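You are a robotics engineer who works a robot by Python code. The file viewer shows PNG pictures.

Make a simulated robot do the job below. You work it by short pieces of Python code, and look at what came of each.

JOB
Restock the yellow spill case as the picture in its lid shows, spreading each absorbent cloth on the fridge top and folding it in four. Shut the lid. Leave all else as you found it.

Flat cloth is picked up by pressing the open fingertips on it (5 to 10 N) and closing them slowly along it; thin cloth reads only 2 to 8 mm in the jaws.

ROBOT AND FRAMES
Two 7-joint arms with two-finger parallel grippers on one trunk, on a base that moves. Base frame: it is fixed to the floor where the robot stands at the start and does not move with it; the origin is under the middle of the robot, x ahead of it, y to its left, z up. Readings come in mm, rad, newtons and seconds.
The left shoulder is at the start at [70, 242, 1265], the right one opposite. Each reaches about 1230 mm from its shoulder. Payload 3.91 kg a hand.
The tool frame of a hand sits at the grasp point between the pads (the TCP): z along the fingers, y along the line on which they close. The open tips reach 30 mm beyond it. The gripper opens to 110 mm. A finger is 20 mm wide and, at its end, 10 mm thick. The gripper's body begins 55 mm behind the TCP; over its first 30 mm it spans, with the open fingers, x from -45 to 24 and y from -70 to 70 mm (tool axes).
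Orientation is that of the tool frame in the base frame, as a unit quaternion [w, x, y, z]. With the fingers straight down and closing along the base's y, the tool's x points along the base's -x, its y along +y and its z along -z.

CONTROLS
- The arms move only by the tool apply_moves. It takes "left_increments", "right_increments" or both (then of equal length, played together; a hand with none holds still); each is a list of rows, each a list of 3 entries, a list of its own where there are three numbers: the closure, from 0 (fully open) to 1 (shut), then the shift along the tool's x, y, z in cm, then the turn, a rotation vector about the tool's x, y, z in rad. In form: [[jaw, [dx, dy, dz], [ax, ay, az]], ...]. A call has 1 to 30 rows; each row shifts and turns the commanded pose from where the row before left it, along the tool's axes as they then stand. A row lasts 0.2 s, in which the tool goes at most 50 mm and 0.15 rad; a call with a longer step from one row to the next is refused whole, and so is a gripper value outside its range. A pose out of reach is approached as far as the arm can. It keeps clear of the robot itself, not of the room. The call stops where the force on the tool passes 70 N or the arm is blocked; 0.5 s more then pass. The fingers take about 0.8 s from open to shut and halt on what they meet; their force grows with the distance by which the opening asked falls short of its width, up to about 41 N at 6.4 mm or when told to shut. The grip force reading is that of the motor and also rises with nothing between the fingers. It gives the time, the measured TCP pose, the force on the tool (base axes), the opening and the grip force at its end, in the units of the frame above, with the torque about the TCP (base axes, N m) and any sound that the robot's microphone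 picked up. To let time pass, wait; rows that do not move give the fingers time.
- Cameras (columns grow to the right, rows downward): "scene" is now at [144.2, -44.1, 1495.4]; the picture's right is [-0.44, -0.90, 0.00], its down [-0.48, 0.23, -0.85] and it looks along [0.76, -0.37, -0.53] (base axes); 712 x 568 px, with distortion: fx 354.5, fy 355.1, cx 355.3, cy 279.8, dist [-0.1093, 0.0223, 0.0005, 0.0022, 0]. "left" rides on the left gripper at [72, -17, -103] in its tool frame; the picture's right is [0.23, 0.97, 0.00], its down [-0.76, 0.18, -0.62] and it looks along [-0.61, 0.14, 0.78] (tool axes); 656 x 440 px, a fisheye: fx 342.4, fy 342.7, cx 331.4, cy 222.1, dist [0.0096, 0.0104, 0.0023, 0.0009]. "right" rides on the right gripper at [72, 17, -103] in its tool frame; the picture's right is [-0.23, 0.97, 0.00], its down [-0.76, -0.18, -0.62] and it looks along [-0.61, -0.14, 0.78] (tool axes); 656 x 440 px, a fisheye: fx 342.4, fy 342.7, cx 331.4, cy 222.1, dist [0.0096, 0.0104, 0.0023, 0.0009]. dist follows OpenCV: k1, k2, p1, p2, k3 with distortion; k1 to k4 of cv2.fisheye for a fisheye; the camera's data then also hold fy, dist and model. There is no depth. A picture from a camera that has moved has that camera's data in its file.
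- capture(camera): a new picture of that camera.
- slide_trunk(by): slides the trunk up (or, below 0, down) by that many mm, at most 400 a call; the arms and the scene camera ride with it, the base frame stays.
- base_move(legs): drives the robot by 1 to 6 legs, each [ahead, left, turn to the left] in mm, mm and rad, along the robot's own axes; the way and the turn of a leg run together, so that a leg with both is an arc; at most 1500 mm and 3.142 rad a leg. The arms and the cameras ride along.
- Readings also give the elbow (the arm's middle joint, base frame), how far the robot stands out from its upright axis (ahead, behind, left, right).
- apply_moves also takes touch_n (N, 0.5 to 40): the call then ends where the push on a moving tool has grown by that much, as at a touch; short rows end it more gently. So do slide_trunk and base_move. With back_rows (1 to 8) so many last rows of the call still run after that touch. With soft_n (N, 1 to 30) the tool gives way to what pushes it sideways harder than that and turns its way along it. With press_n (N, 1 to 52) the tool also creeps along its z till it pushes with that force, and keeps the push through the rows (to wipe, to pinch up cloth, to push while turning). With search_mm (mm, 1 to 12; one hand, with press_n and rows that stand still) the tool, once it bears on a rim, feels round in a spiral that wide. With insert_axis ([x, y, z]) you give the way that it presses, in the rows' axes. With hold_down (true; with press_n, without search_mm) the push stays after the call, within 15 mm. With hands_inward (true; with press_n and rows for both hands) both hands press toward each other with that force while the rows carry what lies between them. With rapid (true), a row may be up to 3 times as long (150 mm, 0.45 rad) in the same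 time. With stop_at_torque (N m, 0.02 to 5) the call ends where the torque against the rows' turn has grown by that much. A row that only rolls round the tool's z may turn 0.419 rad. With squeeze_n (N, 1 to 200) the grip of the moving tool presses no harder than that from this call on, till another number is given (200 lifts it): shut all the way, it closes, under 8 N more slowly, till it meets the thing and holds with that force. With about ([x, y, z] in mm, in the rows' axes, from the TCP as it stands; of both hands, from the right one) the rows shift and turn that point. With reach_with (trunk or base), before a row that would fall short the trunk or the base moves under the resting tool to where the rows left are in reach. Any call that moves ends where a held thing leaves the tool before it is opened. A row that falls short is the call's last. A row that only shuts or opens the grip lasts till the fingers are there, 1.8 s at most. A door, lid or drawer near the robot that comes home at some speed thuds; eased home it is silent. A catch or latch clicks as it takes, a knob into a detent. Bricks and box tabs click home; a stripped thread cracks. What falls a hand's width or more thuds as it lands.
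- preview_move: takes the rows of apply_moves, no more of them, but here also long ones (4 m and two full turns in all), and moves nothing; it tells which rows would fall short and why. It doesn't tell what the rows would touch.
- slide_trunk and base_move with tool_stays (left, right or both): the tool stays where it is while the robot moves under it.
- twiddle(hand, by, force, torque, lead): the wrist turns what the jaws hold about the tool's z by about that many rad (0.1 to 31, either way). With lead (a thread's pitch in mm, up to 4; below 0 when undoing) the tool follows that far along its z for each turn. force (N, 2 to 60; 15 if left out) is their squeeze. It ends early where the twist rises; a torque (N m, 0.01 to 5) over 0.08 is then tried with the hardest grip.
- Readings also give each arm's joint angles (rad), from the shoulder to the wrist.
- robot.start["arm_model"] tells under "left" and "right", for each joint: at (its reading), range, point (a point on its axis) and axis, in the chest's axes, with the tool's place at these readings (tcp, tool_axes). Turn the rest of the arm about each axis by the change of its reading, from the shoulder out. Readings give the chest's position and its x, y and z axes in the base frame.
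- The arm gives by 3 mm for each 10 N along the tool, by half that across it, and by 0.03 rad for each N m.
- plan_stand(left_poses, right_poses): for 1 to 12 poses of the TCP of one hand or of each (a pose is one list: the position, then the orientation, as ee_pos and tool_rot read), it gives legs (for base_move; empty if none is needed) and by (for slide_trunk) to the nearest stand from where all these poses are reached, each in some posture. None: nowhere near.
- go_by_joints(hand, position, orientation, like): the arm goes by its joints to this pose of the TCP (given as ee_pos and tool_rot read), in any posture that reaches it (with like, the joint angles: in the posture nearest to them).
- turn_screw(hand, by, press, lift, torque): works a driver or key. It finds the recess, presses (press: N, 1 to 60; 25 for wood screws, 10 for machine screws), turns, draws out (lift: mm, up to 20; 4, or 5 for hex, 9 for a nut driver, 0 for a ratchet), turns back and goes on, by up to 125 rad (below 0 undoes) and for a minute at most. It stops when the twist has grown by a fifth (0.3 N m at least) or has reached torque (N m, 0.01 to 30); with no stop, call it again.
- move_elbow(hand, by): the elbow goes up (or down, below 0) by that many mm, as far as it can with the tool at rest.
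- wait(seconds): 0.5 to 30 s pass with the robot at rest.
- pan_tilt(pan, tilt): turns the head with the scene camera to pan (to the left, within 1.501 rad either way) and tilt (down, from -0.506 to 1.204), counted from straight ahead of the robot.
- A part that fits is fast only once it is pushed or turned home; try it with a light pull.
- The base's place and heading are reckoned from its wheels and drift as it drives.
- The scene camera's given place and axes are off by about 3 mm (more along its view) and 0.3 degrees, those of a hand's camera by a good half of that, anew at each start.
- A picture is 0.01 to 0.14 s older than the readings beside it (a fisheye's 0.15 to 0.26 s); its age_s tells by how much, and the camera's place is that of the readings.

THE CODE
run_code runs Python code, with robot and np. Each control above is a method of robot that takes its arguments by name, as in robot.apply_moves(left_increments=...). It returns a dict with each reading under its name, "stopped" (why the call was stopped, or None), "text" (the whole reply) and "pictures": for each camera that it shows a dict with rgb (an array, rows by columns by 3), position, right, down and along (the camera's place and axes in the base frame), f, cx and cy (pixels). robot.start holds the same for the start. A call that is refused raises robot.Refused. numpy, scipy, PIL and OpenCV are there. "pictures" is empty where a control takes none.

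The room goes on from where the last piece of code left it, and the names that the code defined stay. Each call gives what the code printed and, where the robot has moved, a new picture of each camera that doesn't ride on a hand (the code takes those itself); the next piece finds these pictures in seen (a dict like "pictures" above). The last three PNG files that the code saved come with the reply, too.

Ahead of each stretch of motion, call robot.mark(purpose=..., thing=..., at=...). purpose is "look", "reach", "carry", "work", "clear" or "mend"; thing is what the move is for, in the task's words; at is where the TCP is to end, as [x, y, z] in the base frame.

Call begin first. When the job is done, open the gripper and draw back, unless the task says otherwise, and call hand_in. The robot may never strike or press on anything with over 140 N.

Request:
begin()

```text
The code runs in /workdir/runs/start0.
time_s: 0.0
left_ee_pos: [799.6, 0.6, 1214.3]
left_tool_rot: [0.0, 0.0, 1.0, 0.001]
left_ft_force: [0.0, 0.0, 0.0]
left_wrist_torque: [0.0, 0.0, 0.0]
left_finger_gap: 110.0
left_finger_force: 0.2
left_joint angles: [1.876, 0.454, -1.712, 1.625, -1.304, 1.548, -1.99]
left_elbow: [551.0, 446.0, 1411.0]
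right_ee_pos: [626.2, -487.3, 1186.4]
right_tool_rot: [0.0, -0.001, 1.0, 0.0]
right_ft_force: [0.0, 0.0, 0.0]
right_wrist_torque: [0.0, 0.0, 0.0]
right_finger_gap: 110.0
right_finger_force: 0.0
right_joint angles: [1.854, 1.37, -1.644, 2.046, -1.435, 1.721, -2.461]
right_elbow: [209.0, -765.0, 1302.0]
trunk travel left (down, up): [-710.0, 230.0]
robot x, y, heading: [2.2, 1.7, 0.0]
stands out: [860.0, 270.0, 530.0, 850.0]
chest position: [11.4, -4.1, 1263.8]
chest axes: [[1.0, 0.0, -0.009], [0.0, 1.0, 0.0033], [0.009, -0.0033, 1.0]]
head pan, tilt: [-0.452, 0.553]
at 0 s; pictures: scene
```

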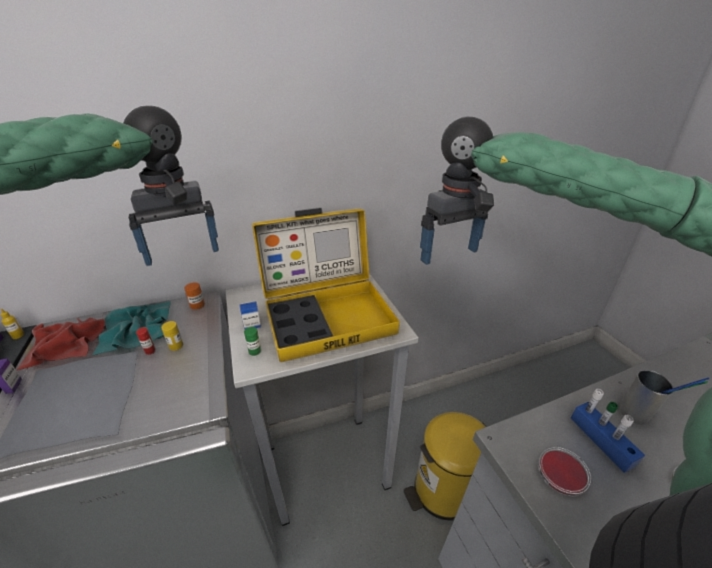

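```python
import numpy as np, cv2, json
from PIL import Image
print(robot.start.keys())
for k,v in robot.start.items():
    if k not in ('pictures','text'): print(k, v)
def save(p,name,scale=1,crop=None):
    a=p['rgb'] if isinstance(p,dict) else p
    if crop: a=a[crop[1]:crop[3],crop[0]:crop[2]]
    im=Image.fromarray(np.ascontiguousarray(a))
    if scale!=1: im=im.resize((int(im.width*scale),int(im.height*scale)),Image.LANCZOS)
    im.save(name)
P={}
for c in ['scene','left','right']:
    r=robot.capture(camera=c)
    P[c]=r['pictures'][c]
    print({k:v for k,v in P[c].items() if k!='rgb'})
save(P['scene'],'s.png',4,(200,190,440,400))
save(P['left'],'l.png',2)
save(P['right'],'r.png',2)
```

```text
dict_keys(['stopped', 'text', 'time_s', 'left_ee_pos', 'left_tool_rot', 'left_ft_force', 'left_wrist_torque', 'left_finger_gap', 'left_finger_force', 'left_joint angles', 'left_elbow', 'right_ee_pos', 'right_tool_rot', 'right_ft_force', 'right_wrist_torque', 'right_finger_gap', 'right_finger_force', 'right_joint angles', 'right_elbow', 'trunk travel left (down, up)', 'robot x, y, heading', 'stands out', 'chest position', 'chest axes', 'head pan, tilt', 'pictures', 'arm_model'])
stopped None
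time_s 0.0
left_ee_pos [799.6, 0.6, 1214.3]
left_tool_rot [0.0, 0.0, 1.0, 0.001]
left_ft_force [0.0, 0.0, 0.0]
left_wrist_torque [0.0, 0.0, 0.0]
left_finger_gap 110.0
left_finger_force 0.2
left_joint angles [1.876, 0.454, -1.712, 1.625, -1.304, 1.548, -1.99]
left_elbow [551.0, 446.0, 1411.0]
right_ee_pos [626.2, -487.3, 1186.4]
right_tool_rot [0.0, -0.001, 1.0, 0.0]
right_ft_force [0.0, 0.0, 0.0]
right_wrist_torque [0.0, 0.0, 0.0]
right_finger_gap 110.0
right_finger_force 0.0
right_joint angles [1.854, 1.37, -1.644, 2.046, -1.435, 1.721, -2.461]
right_elbow [209.0, -765.0, 1302.0]
trunk travel left (down, up) [-710.0, 230.0]
robot x, y, heading [2.2, 1.7, 0.0]
stands out [860.0, 270.0, 530.0, 850.0]
chest position [11.4, -4.1, 1263.8]
chest axes [[1.0, 0.0, -0.009], [0.0, 1.0, 0.0033], [0.009, -0.0033, 1.0]]
head pan, tilt [-0.452, 0.553]
arm_model {'left': {'at': [1.87693, 0.45309, -1.71164, 1.62525, -1.30394, 1.54741, -1.9902], 'range': [[-1.15192, 2.96706], [-0.40143, 2.56563], [-2.56563, 2.56563], [0.03491, 2.51327], [-2.86234, 2.86234], [-2.00713, 2.00713], [-3.00197, 3.00197]], 'point': [[58.6, 160.0, 0.8], [58.6, 246.6, 0.5], [197.3, 317.8, 45.5], [537.8, 450.7, 150.6], [635.7, 319.4, 159.1], [774.2, 9.5, 155.2], [775.2, 9.2, 100.2]], 'axis': [[0.0, -1.0, 0.0033], [-0.31, 0.0031, 0.9507], [-0.8548, -0.4386, -0.2773], [0.2485, 0.1231, -0.9608], [-0.4083, 0.9128, 0.0114], [0.9128, 0.4081, 0.0139], [-0.0176, 0.0053, 0.9998]], 'slides': [False, False, False, False, False, False, False], 'tcp': [777.6, 8.5, -34.8], 'tool_axes': [[-0.9998, -0.0009, -0.0175], [-0.0008, 1.0, -0.0053], [0.0176, -0.0053, -0.9998]]}, 'right': {'at': [1.85354, 1.37078, -1.6448, 2.045, -1.43518, 1.72072, -2.46057], 'range': [[-1.15192, 2.96706], [-0.40143, 2.56563], [-2.56563, 2.56563], [0.03491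, 2.51327], [-2.86234, 2.86234], [-2.00713, 2.00713], [-3.00197, 3.00197]], 'point': [[58.6, -151.7, 1.8], [58.6, -238.4, 2.1], [89.5, -397.4, 11.9], [197.0, -760.9, 42.5], [341.7, -690.2, 73.4], [601.3, -478.3, 127.4], [602.3, -478.6, 72.4]], 'axis': [[0.0, -1.0, 0.0033], [0.2877, -0.0031, -0.9577], [0.1902, -0.9799, 0.0603], [-0.2175, 0.0179, 0.9759], [0.7648, 0.6243, 0.159], [-0.6302, 0.7762, -0.0162], [0.0179, -0.0064, -0.9998]], 'slides': [False, False, False, False, False, False, False], 'tcp': [604.7, -479.5, -62.6], 'tool_axes': [[-0.9998, -0.0011, -0.0179], [-0.001, 1.0, -0.0064], [0.0179, -0.0064, -0.9998]]}}
{'position': array([ 144.2,  -44.1, 1495.4]), 'right': array([-0.4363, -0.8998,  0.001 ]), 'down': array([-0.48  ,  0.2318, -0.8461]), 'along': array([ 0.7611, -0.3696, -0.533 ]), 'f': 354.5, 'cx': 355.3, 'cy': 279.8, 'fy': 355.1, 'dist': array([-0.1093,  0.0223,  0.0005,  0.0022,  0.    ]), 'model': 'radial', 'age_s': 0.027}
{'position': array([ 727.3,  -17.3, 1317.4]), 'right': array([-0.2286,  0.9736,  0.0033]), 'down': array([0.7613, 0.1767, 0.6238]), 'along': array([ 0.6068,  0.1452, -0.7815]), 'f': 342.4, 'cx': 331.4, 'cy': 222.1, 'fy': 342.7, 'dist': array([0.0096, 0.0104, 0.0023, 0.0009]), 'model': 'fisheye', 'age_s': 0.187}
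{'position': array([ 553.9, -470.4, 1290.4]), 'right': array([0.2255, 0.9743, 0.0022]), 'down': array([ 0.7617, -0.1777,  0.6231]), 'along': array([ 0.6075, -0.1389, -0.7822]), 'f': 342.4, 'cx': 331.4, 'cy': 222.1, 'fy': 342.7, 'dist': array([0.0096, 0.0104, 0.0023, 0.0009]), 'model': 'fisheye', 'age_s': 0.197}
at 0 s; pictures: s.png, l.png, r.png
```

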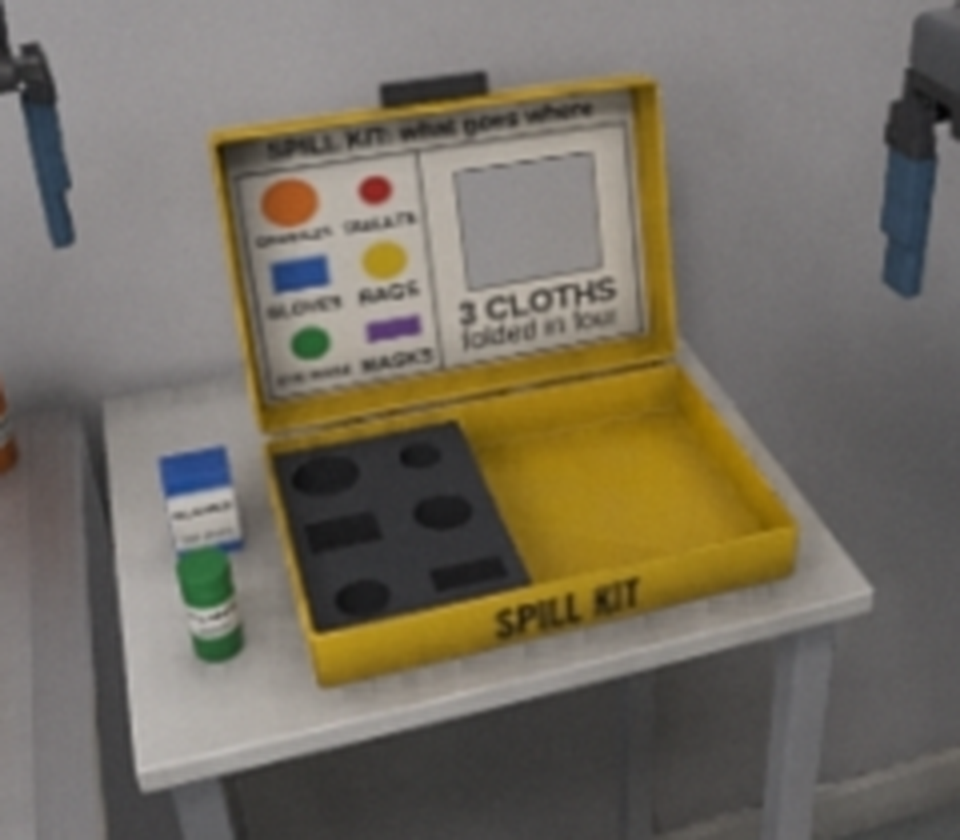

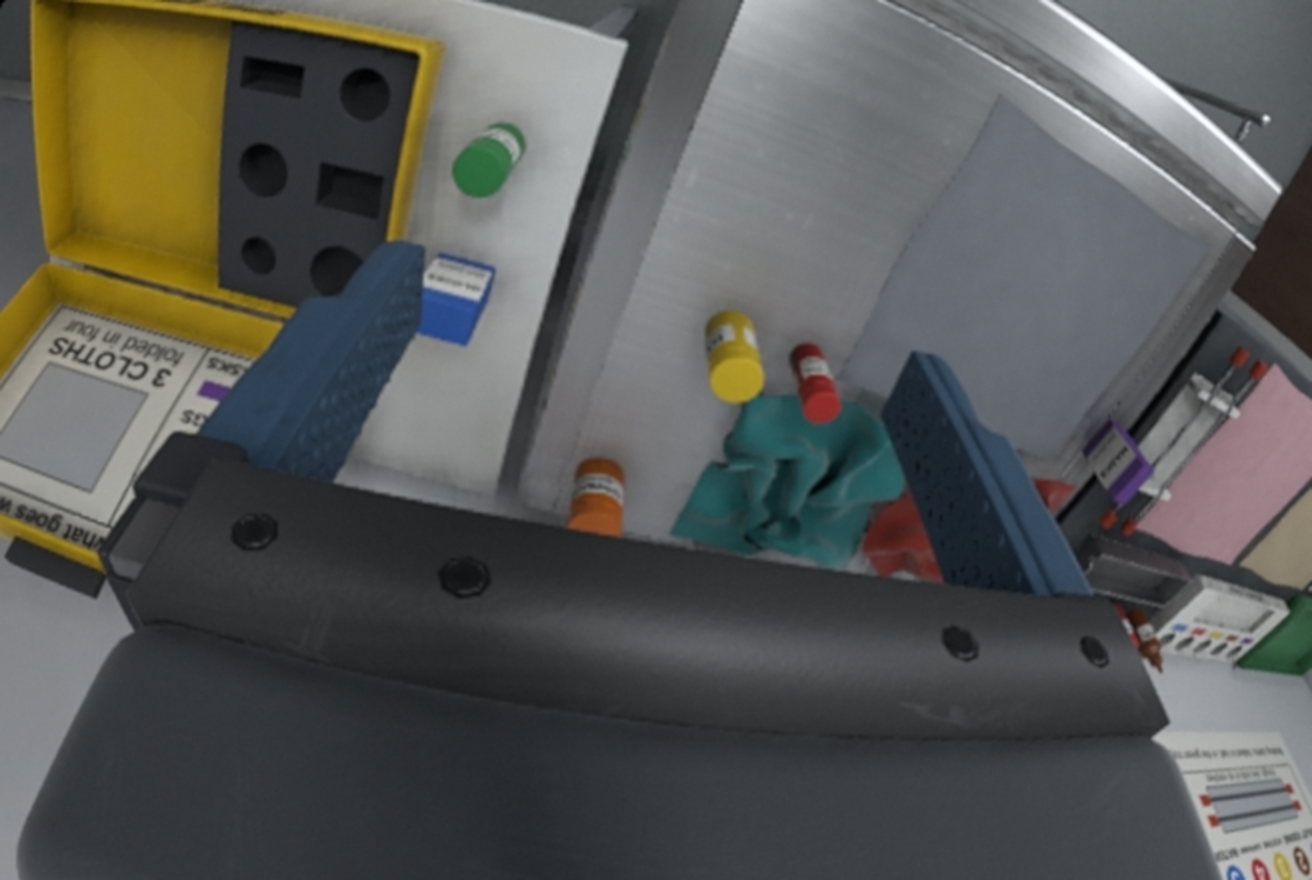

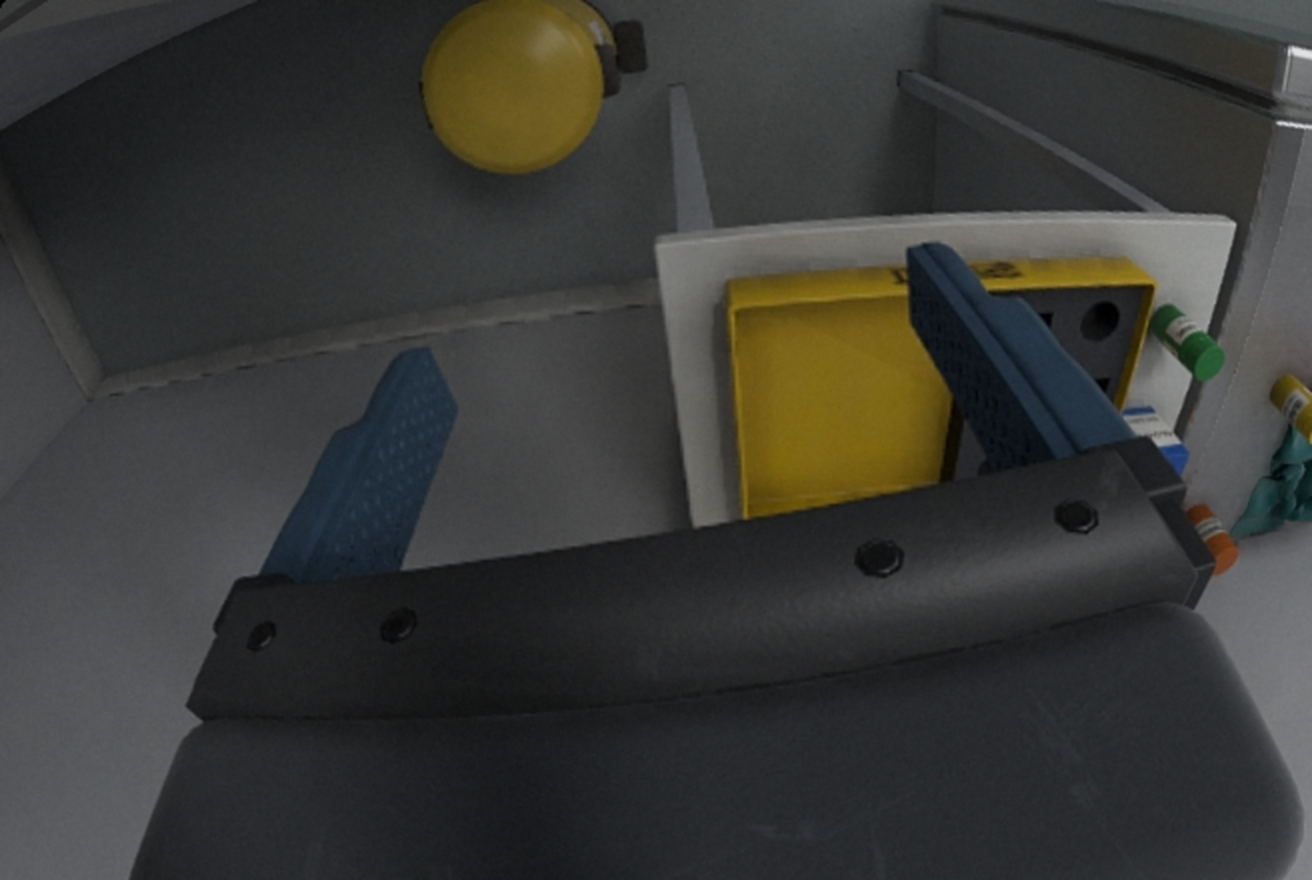

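```python
from scipy.spatial.transform import Rotation as Rot
def K(p): return np.array([[p['f'],0,p['cx']],[0,p['fy'],p['cy']],[0,0,1.]])
def CR(p):
    M=np.array([p['right'],p['down'],p['along']],float).T
    u,s,vt=np.linalg.svd(M); return u@vt
def ray(p,uv):
    uv=np.array(uv,float).reshape(-1,1,2)
    if p['model']=='fisheye':
        x=(uv[:,0,0]-p['cx'])/p['f']; y=(uv[:,0,1]-p['cy'])/p['fy']; td=np.hypot(x,y); t=td.copy(); k=p['dist']
        for i in range(20):
            f=t*(1+k[0]*t**2+k[1]*t**4+k[2]*t**6+k[3]*t**8)-td
            t-=f/(1+3*k[0]*t**2+5*k[1]*t**4+7*k[2]*t**6+9*k[3]*t**8)
        s=np.sin(t)/np.maximum(td,1e-9); d=np.stack([x*s,y*s,np.cos(t)],1)
    else:
        n=cv2.undistortPointsIter(uv,K(p),np.array(p['dist']),None,None,(3,100,1e-9)).reshape(-1,2)
        d=np.c_[n,np.ones(len(n))]
    d=d@CR(p).T; d/=np.linalg.norm(d,axis=1)[:,None]
    return d
def onz(p,uv,z):
    d=ray(p,uv); o=np.array(p['position']); r=o+d*((z-o[2])/d[:,2])[:,None]
    return r[0] if np.ndim(uv)==1 else r
def proj(p,X):
    X=np.array(X,float); one=X.ndim==1; X=X.reshape(-1,3)
    c=(X-p['position'])@CR(p); k=p['dist']
    if p['model']=='fisheye':
        r=np.hypot(c[:,0],c[:,1]); t=np.arctan2(r,c[:,2]); td=t*(1+k[0]*t**2+k[1]*t**4+k[2]*t**6+k[3]*t**8)
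        s=td/np.maximum(r,1e-9); x=c[:,0]*s; y=c[:,1]*s
    else:
        a=c[:,0]/c[:,2]; b=c[:,1]/c[:,2]; r2=a*a+b*b; q=1+k[0]*r2+k[1]*r2**2+k[4]*r2**3
        x=a*q+2*k[2]*a*b+k[3]*(r2+2*a*a); y=b*q+k[2]*(r2+2*b*b)+2*k[3]*a*b
    o=np.stack([x*p['f']+p['cx'],y*p['fy']+p['cy']],1)
    return o[0] if one else o
def tri(*obs):
    A=np.zeros((3,3)); b=np.zeros(3); L=[]
    for p,uv in obs:
        d=ray(p,uv)[0]; M=np.eye(3)-np.outer(d,d); A+=M; b+=M@p['position']; L.append((M,p['position']))
    X=np.linalg.solve(A,b)
    return X.round(1),[round(float(np.linalg.norm(M@(X-o))),1) for M,o in L]
def ortho(p,z,xr,yr,s=2.0,name=None,grid=50):
    # top view: picture up = +x, left = +y
    xs=np.arange(xr[1],xr[0],-1/s); ys=np.arange(yr[1],yr[0],-1/s)
    X,Y=np.meshgrid(xs,ys,indexing='ij'); uv=proj(p,np.stack([X.ravel(),Y.ravel(),np.full(X.size,z)],1)).astype(np.float32)
    im=cv2.remap(p['rgb'],uv[:,0].reshape(X.shape),uv[:,1].reshape(X.shape),cv2.INTER_CUBIC)
    if name:
        o=im.copy()
        if grid:
            for x in range(int(np.ceil(xr[0]/grid))*grid,int(xr[1]),grid):
                r=int((xr[1]-x)*s); cv2.line(o,(0,r),(10,r),(255,255,0),1); cv2.putText(o,str(x),(12,r+4),0,0.4,(255,255,0),1)
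                for y in range(int(np.ceil(yr[0]/grid))*grid,int(yr[1]),grid):
                    cv2.drawMarker(o,(int((yr[1]-y)*s),r),(255,255,0),0,5,1)
            for y in range(int(np.ceil(yr[0]/grid))*grid,int(yr[1]),grid):
                c=int((yr[1]-y)*s); cv2.putText(o,str(y),(c-12,12),0,0.4,(255,255,0),1)
        Image.fromarray(o).save(name)
    return im
def zoom(p,name,crop,scale,step=20,pts=None):
    a=p['rgb'][crop[1]:crop[3],crop[0]:crop[2]]
    o=cv2.resize(a,None,fx=scale,fy=scale,interpolation=cv2.INTER_CUBIC)
    if step:
        for u in range(int(np.ceil(crop[0]/step))*step,crop[2],step):
            c=int((u-crop[0]+.5)*scale); cv2.line(o,(c,0),(c,8),(0,255,255),1); cv2.putText(o,str(u),(c-12,20),0,0.4,(0,255,255),1)
        for v in range(int(np.ceil(crop[1]/step))*step,crop[3],step):
            r=int((v-crop[1]+.5)*scale); cv2.line(o,(0,r),(8,r),(0,255,255),1); cv2.putText(o,str(v),(10,r+4),0,0.4,(0,255,255),1)
    if pts is not None:
        for u,v in proj(p,np.array(pts).reshape(-1,3)):
            cv2.circle(o,(int((u-crop[0]+.5)*scale),int((v-crop[1]+.5)*scale)),1,(255,0,255),-1)
    Image.fromarray(o).save(name)
P0=dict(P)
robot.mark(purpose='look',thing='fridge top with the cloths',at=[800,0,1214])
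r=robot.pan_tilt(pan=0.35,tilt=0.68)
print(r['text'])
S1=robot.capture(camera='scene')['pictures']['scene']
save(S1,'s.png',2)
```

```text
time_s: 1.5
left_ee_pos: [799.8, 0.7, 1214.1]
left_tool_rot: [-0.001, 0.0, 1.0, 0.001]
left_ft_force: [0.0, -0.1, -0.2]
left_wrist_torque: [0.02, 0.0, 0.0]
left_finger_gap: 110.0
left_finger_force: 0.2
left_joint angles: [1.876, 0.452, -1.712, 1.625, -1.304, 1.548, -1.991]
left_elbow: [551.0, 446.0, 1411.0]
right_ee_pos: [625.7, -487.7, 1186.5]
right_tool_rot: [-0.001, -0.001, 1.0, 0.001]
right_ft_force: [0.0, -0.1, 0.2]
right_wrist_torque: [0.01, 0.0, 0.01]
right_finger_gap: 110.0
right_finger_force: 0.1
right_joint angles: [1.854, 1.372, -1.644, 2.046, -1.435, 1.721, -2.461]
right_elbow: [208.0, -765.0, 1302.0]
trunk travel left (down, up): [-710.0, 230.0]
robot x, y, heading: [2.2, 1.7, 0.0]
stands out: [860.0, 270.0, 530.0, 850.0]
chest position: [11.4, -4.1, 1263.8]
chest axes: [[1.0, 0.0, -0.009], [0.0, 1.0, 0.0033], [0.009, -0.0033, 1.0]]
head pan, tilt: [0.349, 0.681]
at 2 s; pictures: scene, s.png
```

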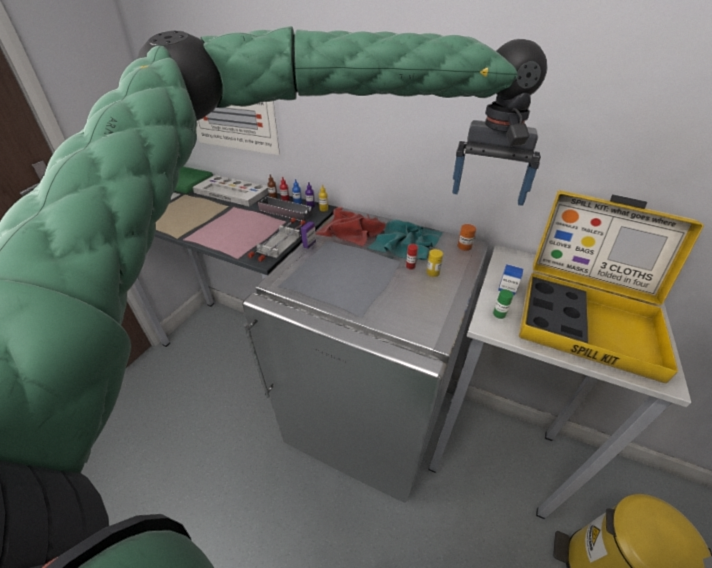

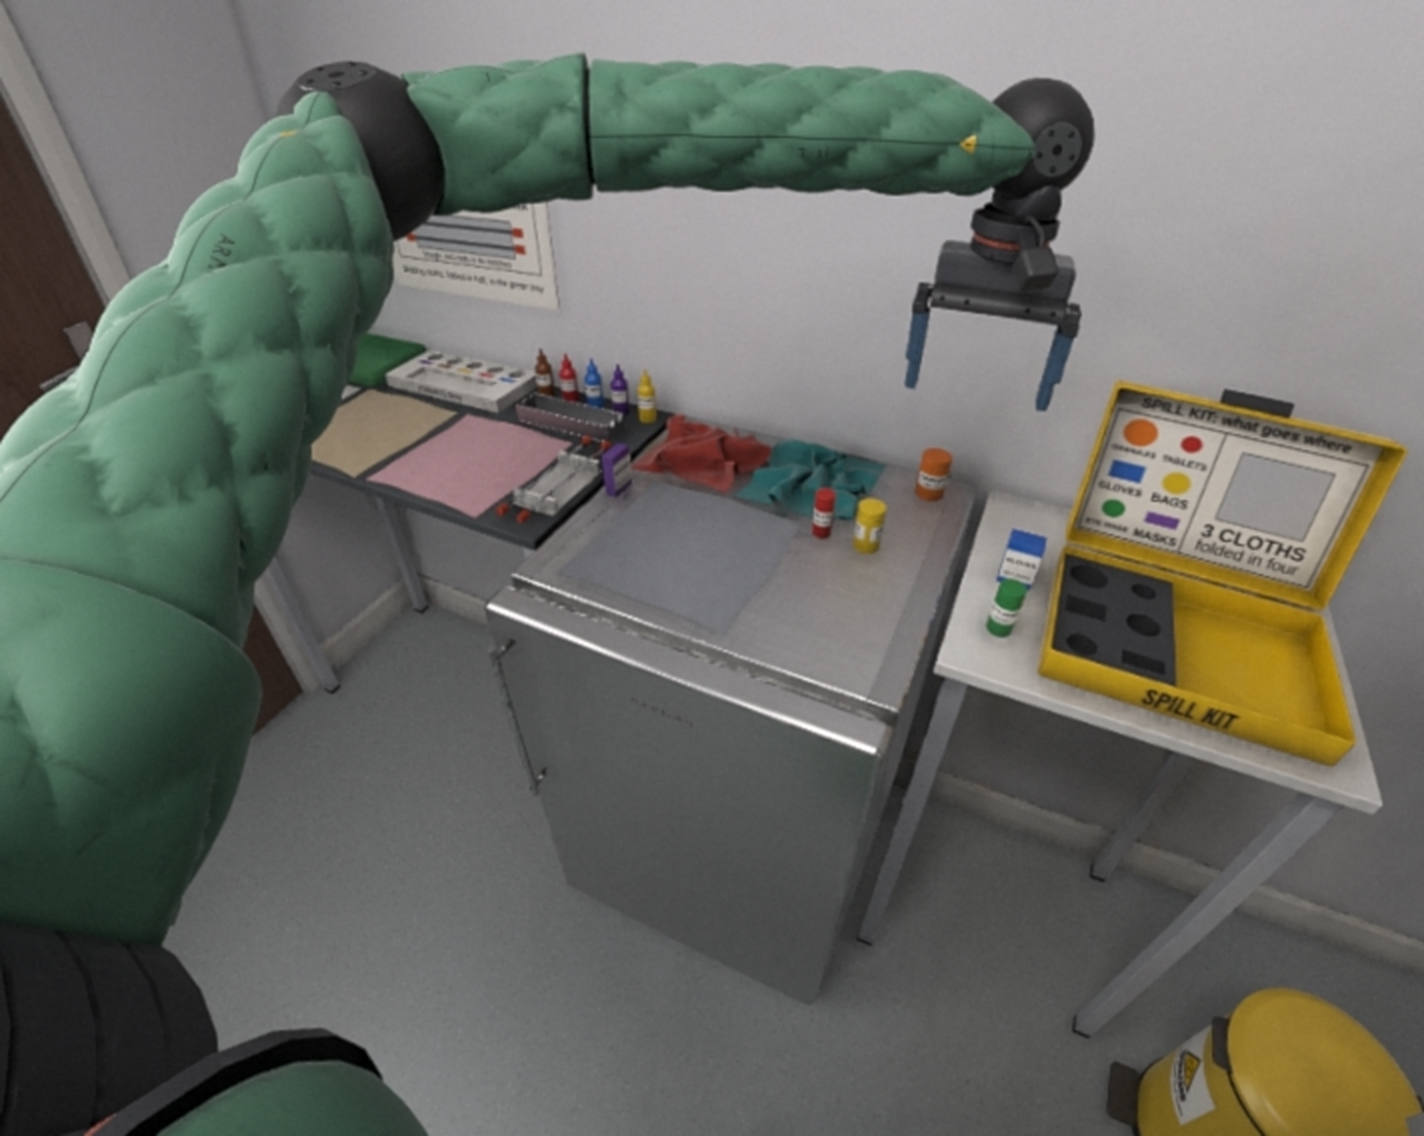

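```python
L0=robot.capture(camera='left')['pictures']['left']; R0=robot.capture(camera='right')['pictures']['right']
def avgcap(cam,n=6):
    ps=[robot.capture(camera=cam)['pictures'][cam] for i in range(n)]
    p=dict(ps[-1]); p['rgb']=np.mean([q['rgb'].astype(float) for q in ps],0).round().astype(np.uint8); return p
S1=avgcap('scene'); L0=avgcap('left'); R0=avgcap('right')
print({k:v for k,v in S1.items() if k!='rgb'})
zoom(S1,'a.png',(240,180,500,380),5)
zoom(S1,'b.png',(460,180,712,410),5)
zoom(L0,'c.png',(0,0,330,280),4)
```

```text
{'position': array([ 143.9,   24.4, 1484.4]), 'right': array([ 0.3423, -0.9396, -0.0061]), 'down': array([-0.5982, -0.2129, -0.7725]), 'along': array([ 0.7245,  0.2681, -0.635 ]), 'f': 354.5, 'cx': 355.3, 'cy': 279.8, 'fy': 355.1, 'dist': array([-0.1093,  0.0223,  0.0005,  0.0022,  0.    ]), 'model': 'radial', 'age_s': 0.023}
at 2 s; pictures: a.png, b.png, c.png
```

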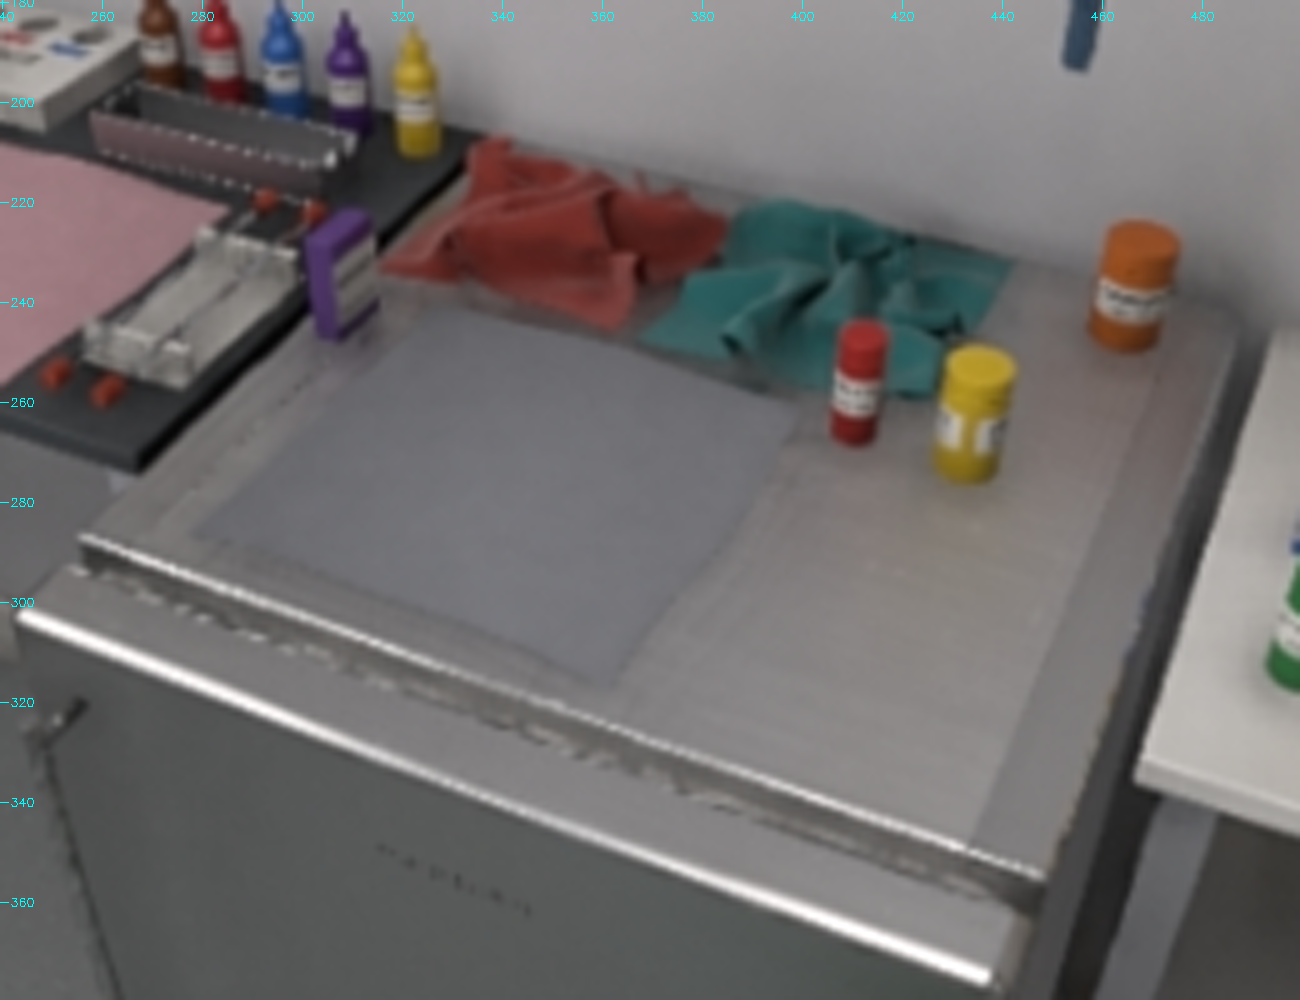

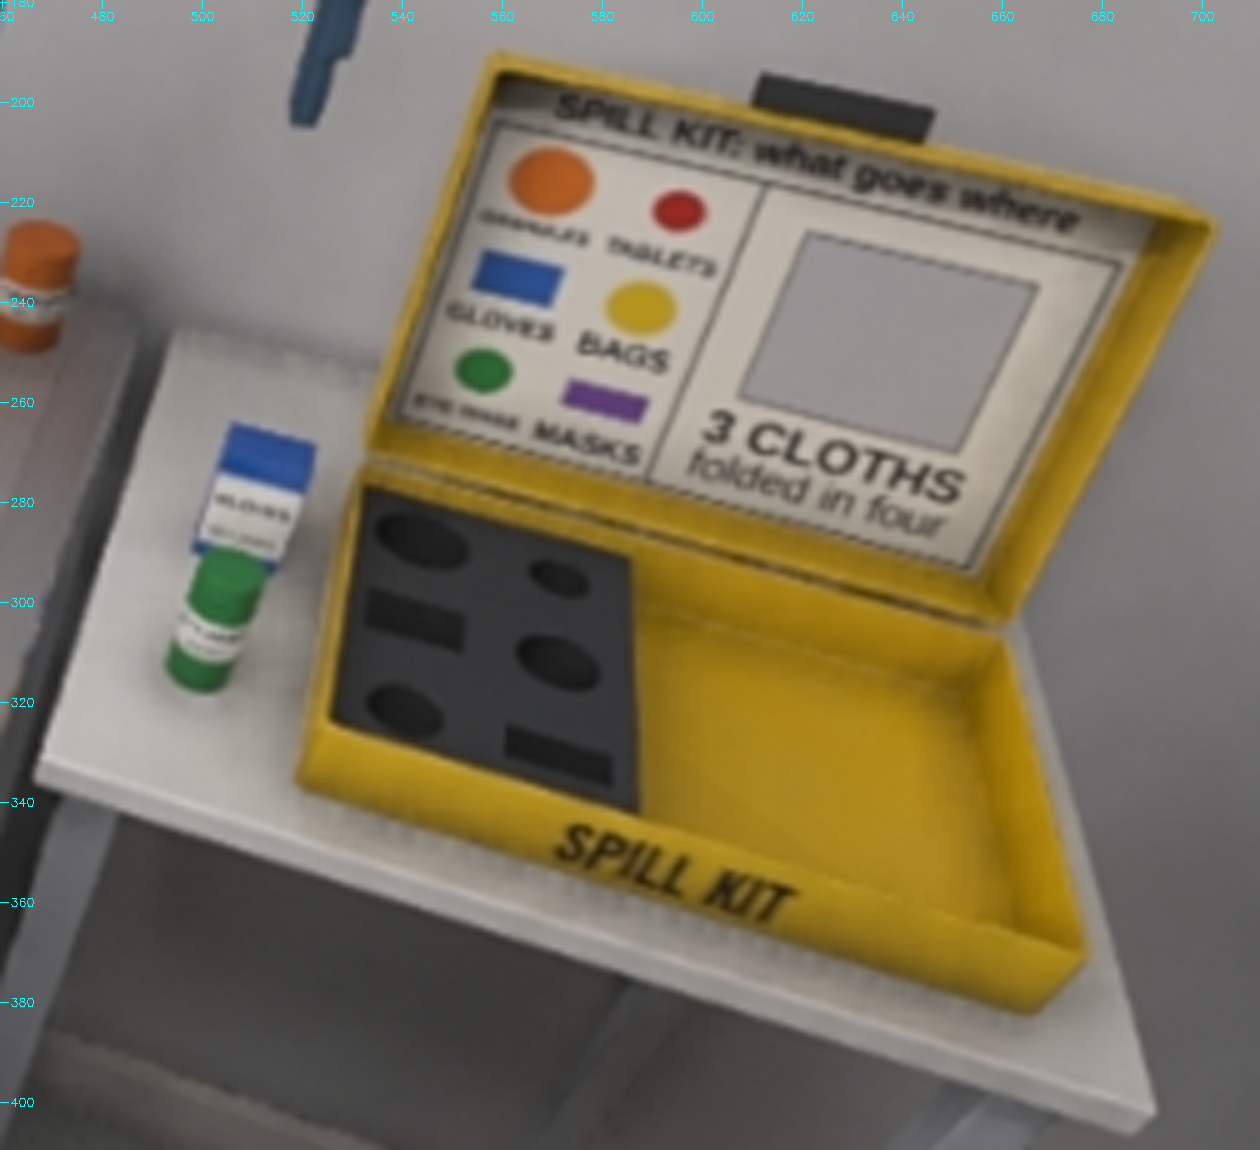

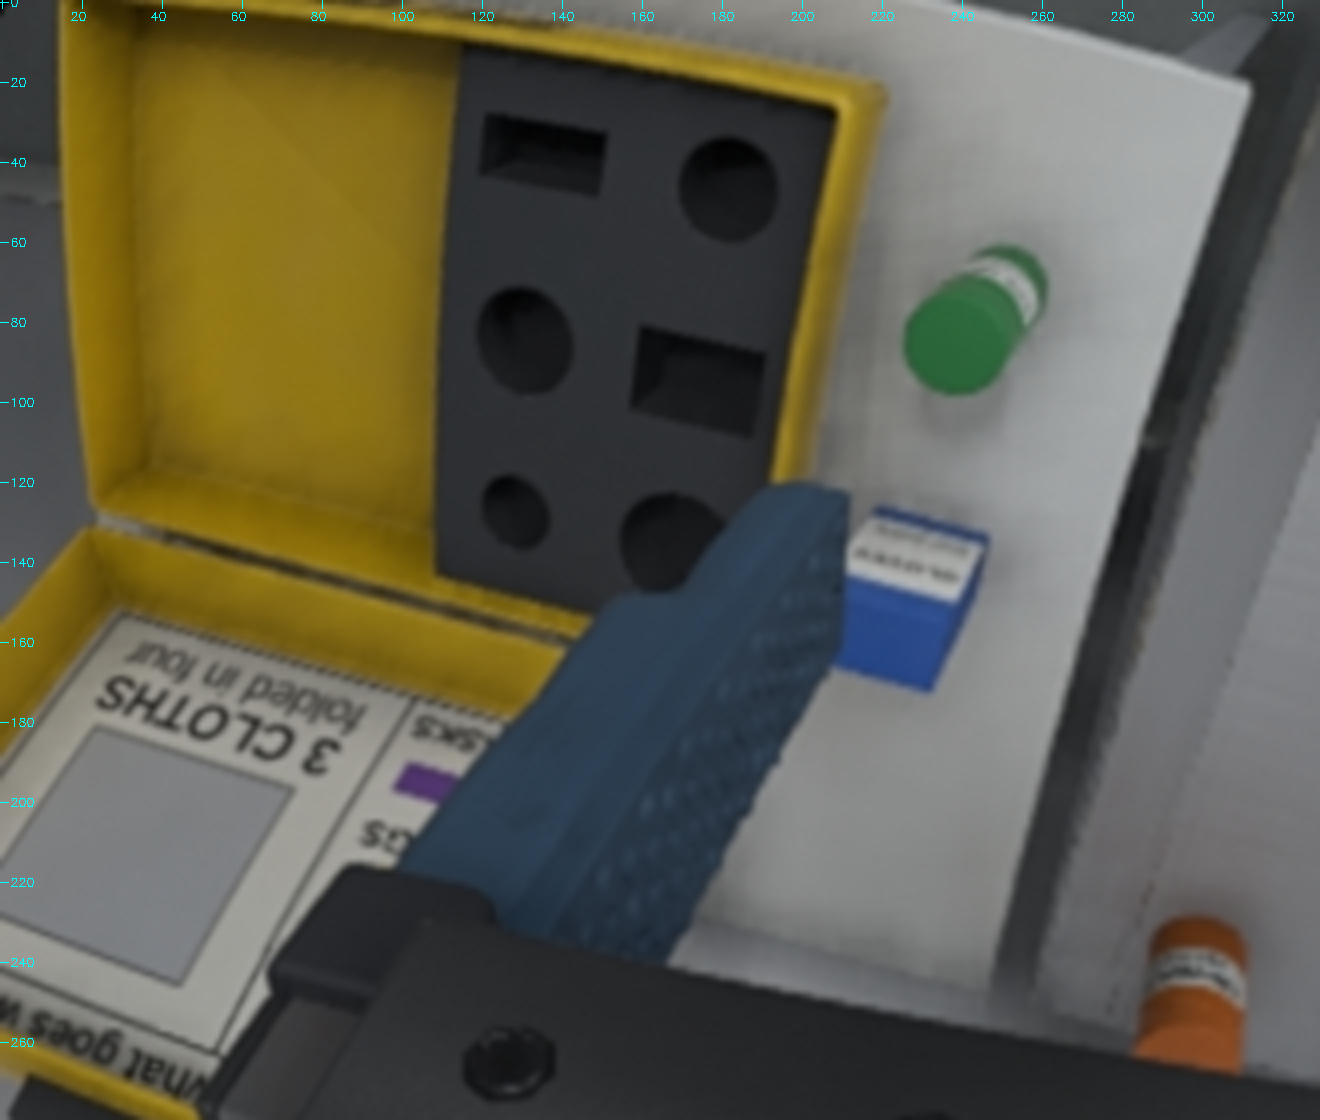

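```python
def zp(crop0,scale):
    return lambda x,y:(crop0[0]+x/scale-.5,crop0[1]+y/scale-.5)
a=zp((240,180),5); b=zp((460,180),5); c=zp((0,0),4)
print('table corner',tri((S1,b(37,763)),(L0,c(1250,92))))
pk={'masks':((558,756),(543,155)),'eye':((405,710),(728,190)),'bags':((558,662),(524,340)),'gloves':((415,621),(698,381)),'tab':((559,578),(516,512))}
for k,(u,v) in pk.items(): print(k,tri((S1,b(*u)),(L0,c(*v))))
print('green top',tri((S1,b(232,570)),(L0,c(956,345))))
print('blue top back left',tri((S1,b(232,423)),(L0,c(932,692))))
print('blue top front left',tri((S1,b(217,468)),(L0,c(960,607))))
zoom(L0,'c.png',(300,0,656,320),4)
zoom(R0,'d.png',(320,90,656,300),4)
```

```text
table corner (array([775.5, -29.2, 846.3]), [0.5, 0.5])
masks (array([ 820.4, -259.1,  885.2]), [1.0, 1.0])
eye (array([ 826.9, -189.1,  886.5]), [0.8, 0.8])
bags (array([ 886.5, -265.1,  886.9]), [0.7, 0.7])
gloves (array([ 894.7, -196.5,  886.4]), [0.9, 0.9])
tab (array([ 954.9, -272.3,  886.6]), [0.9, 0.9])
green top (array([857. , -98.2, 923.4]), [0.3, 0.3])
blue top back left (array([978.2, -94.3, 925.2]), [0.4, 0.4])
blue top front left (array([949.9, -89.6, 914.6]), [0.7, 0.7])
at 2 s; pictures: c.png, d.png
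```

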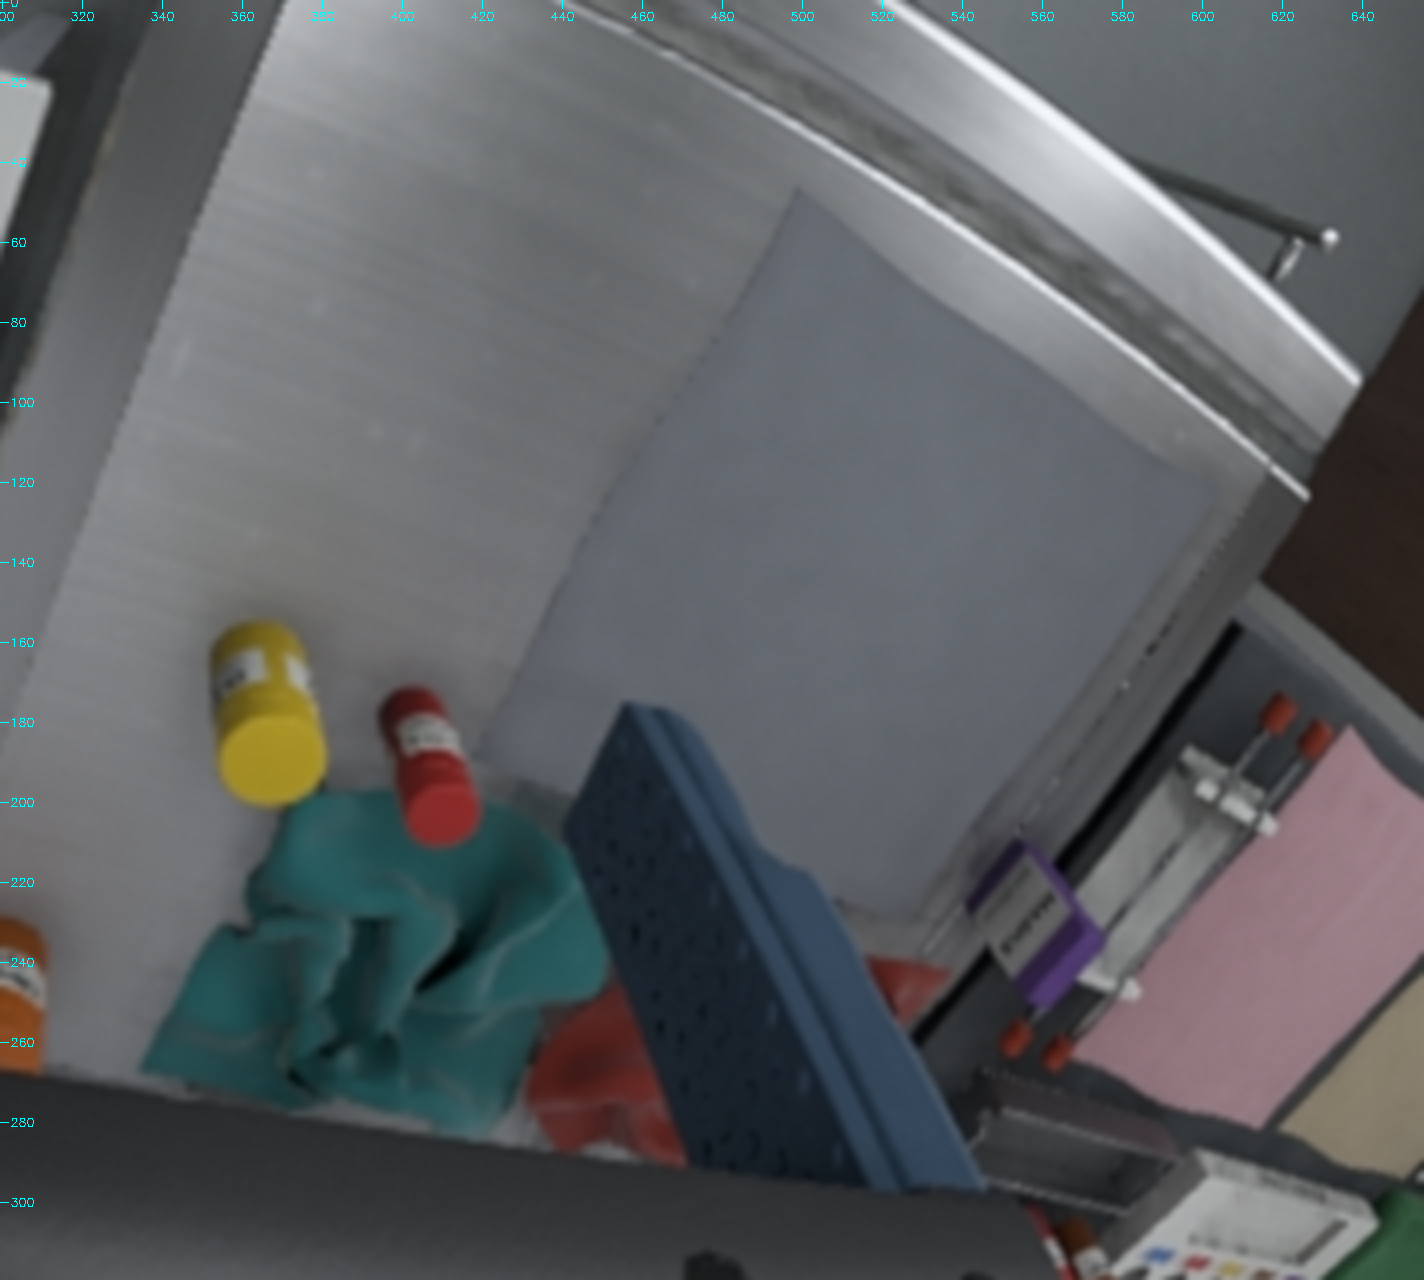

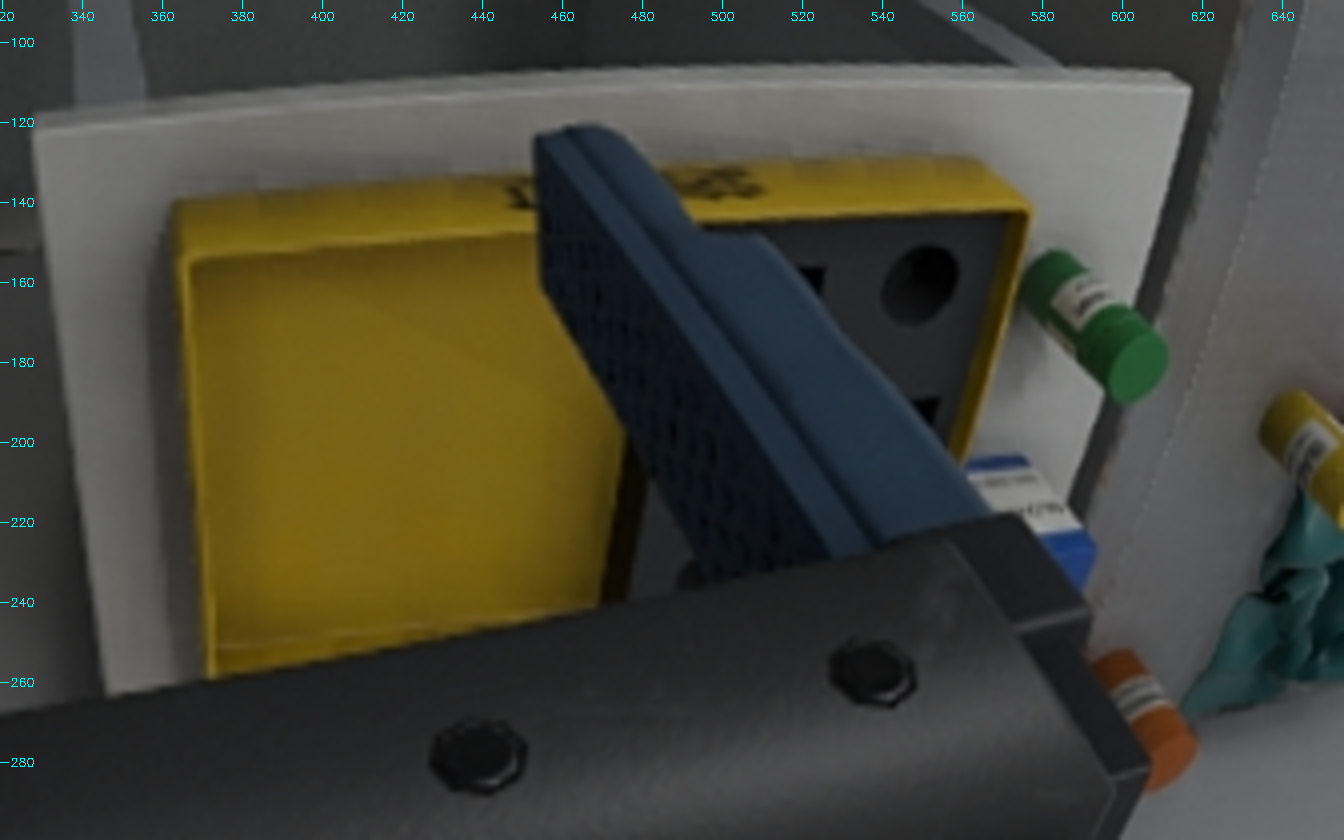

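```python
c2=zp((300,0),4); d=zp((320,90),4)
print('grey near right',tri((S1,a(614,686)),(L0,c2(797,187))))
print('grey near left',tri((S1,a(188,537)),(L0,c2(1217,487))))
print('grey far right',tri((S1,a(800,403)),(L0,c2(476,757))))
print('fridge near left',tri((S1,a(82,538)),(L0,c2(1310,497))))
print('yellow top',tri((S1,a(981,366)),(L0,c2(273,760))))
print('red top',tri((S1,a(864,334)),(L0,c2(443,813))))
print('teal corner',tri((S1,a(1018,262)),(L0,c2(141,1070)),(R0,d(1183,716))))
print('green top',tri((S1,b(232,570)),(L0,c(956,345)),(R0,d(1137,367))))
print('table corner',tri((S1,b(37,763)),(L0,c(1250,92)),(R0,d(1189,89))))
print('table corner R',tri((S1,b(1155,1108)),(R0,d(33,132))))
print('case fr top',tri((S1,b(1084,958)),(R0,d(181,255))))
print('case fl top',tri((S1,b(322,722)),(R0,d(1031,205)),(L0,c(850,98))))
print('case br top',tri((S1,b(1003,637)),(L0,c(90,500))))
print('purple top far-right',tri((S1,a(372,214)),(L0,c2(1046,1013))))
print('purple top near-right',tri((S1,a(331,246)),(L0,c2(1090,950))))
ortho(S1,850,(680,1280),(-60,660),1.8,'a.png')
ortho(L0,850,(680,1280),(-60,660),1.8,'b.png')
ortho(L0,886,(760,1040),(-560,-40),2.5,'c.png');
```

```text
grey near right (array([729.5, 223.2, 858. ]), [0.3, 0.3])
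grey near left (array([762.1, 482.8, 852.8]), [1.1, 1.1])
grey far right (array([983.8, 192.8, 860.7]), [2.8, 2.8])
fridge near left (array([743.4, 541.2, 852.4]), [0.8, 0.8])
yellow top (array([964.5,  91.9, 926. ]), [0.6, 0.6])
red top (array([971.8, 158.6, 926.4]), [1.4, 1.4])
teal corner (array([1189.3,   98.7,  859. ]), [1.9, 1.2, 1.5])
green top (array([859.1, -99.2, 919.7]), [1.6, 1.1, 1.1])
table corner (array([776.7, -29.5, 844.8]), [0.7, 1.0, 0.9])
table corner R (array([ 724.8, -513.9,  850.7]), [0.7, 0.7])
case fr top (array([ 761.2, -472.9,  892. ]), [0.5, 0.5])
case fl top (array([ 793.8, -149.1,  894.1]), [2.5, 2.1, 2.5])
case br top (array([ 964.9, -487.5,  901.3]), [1.0, 1.0])
purple top far-right (array([995. , 475.6, 935.2]), [4.4, 4.4])
purple top near-right (array([963.9, 488.7, 925.7]), [2.7, 2.7])
at 2 s; pictures: a.png, b.png, c.png
```

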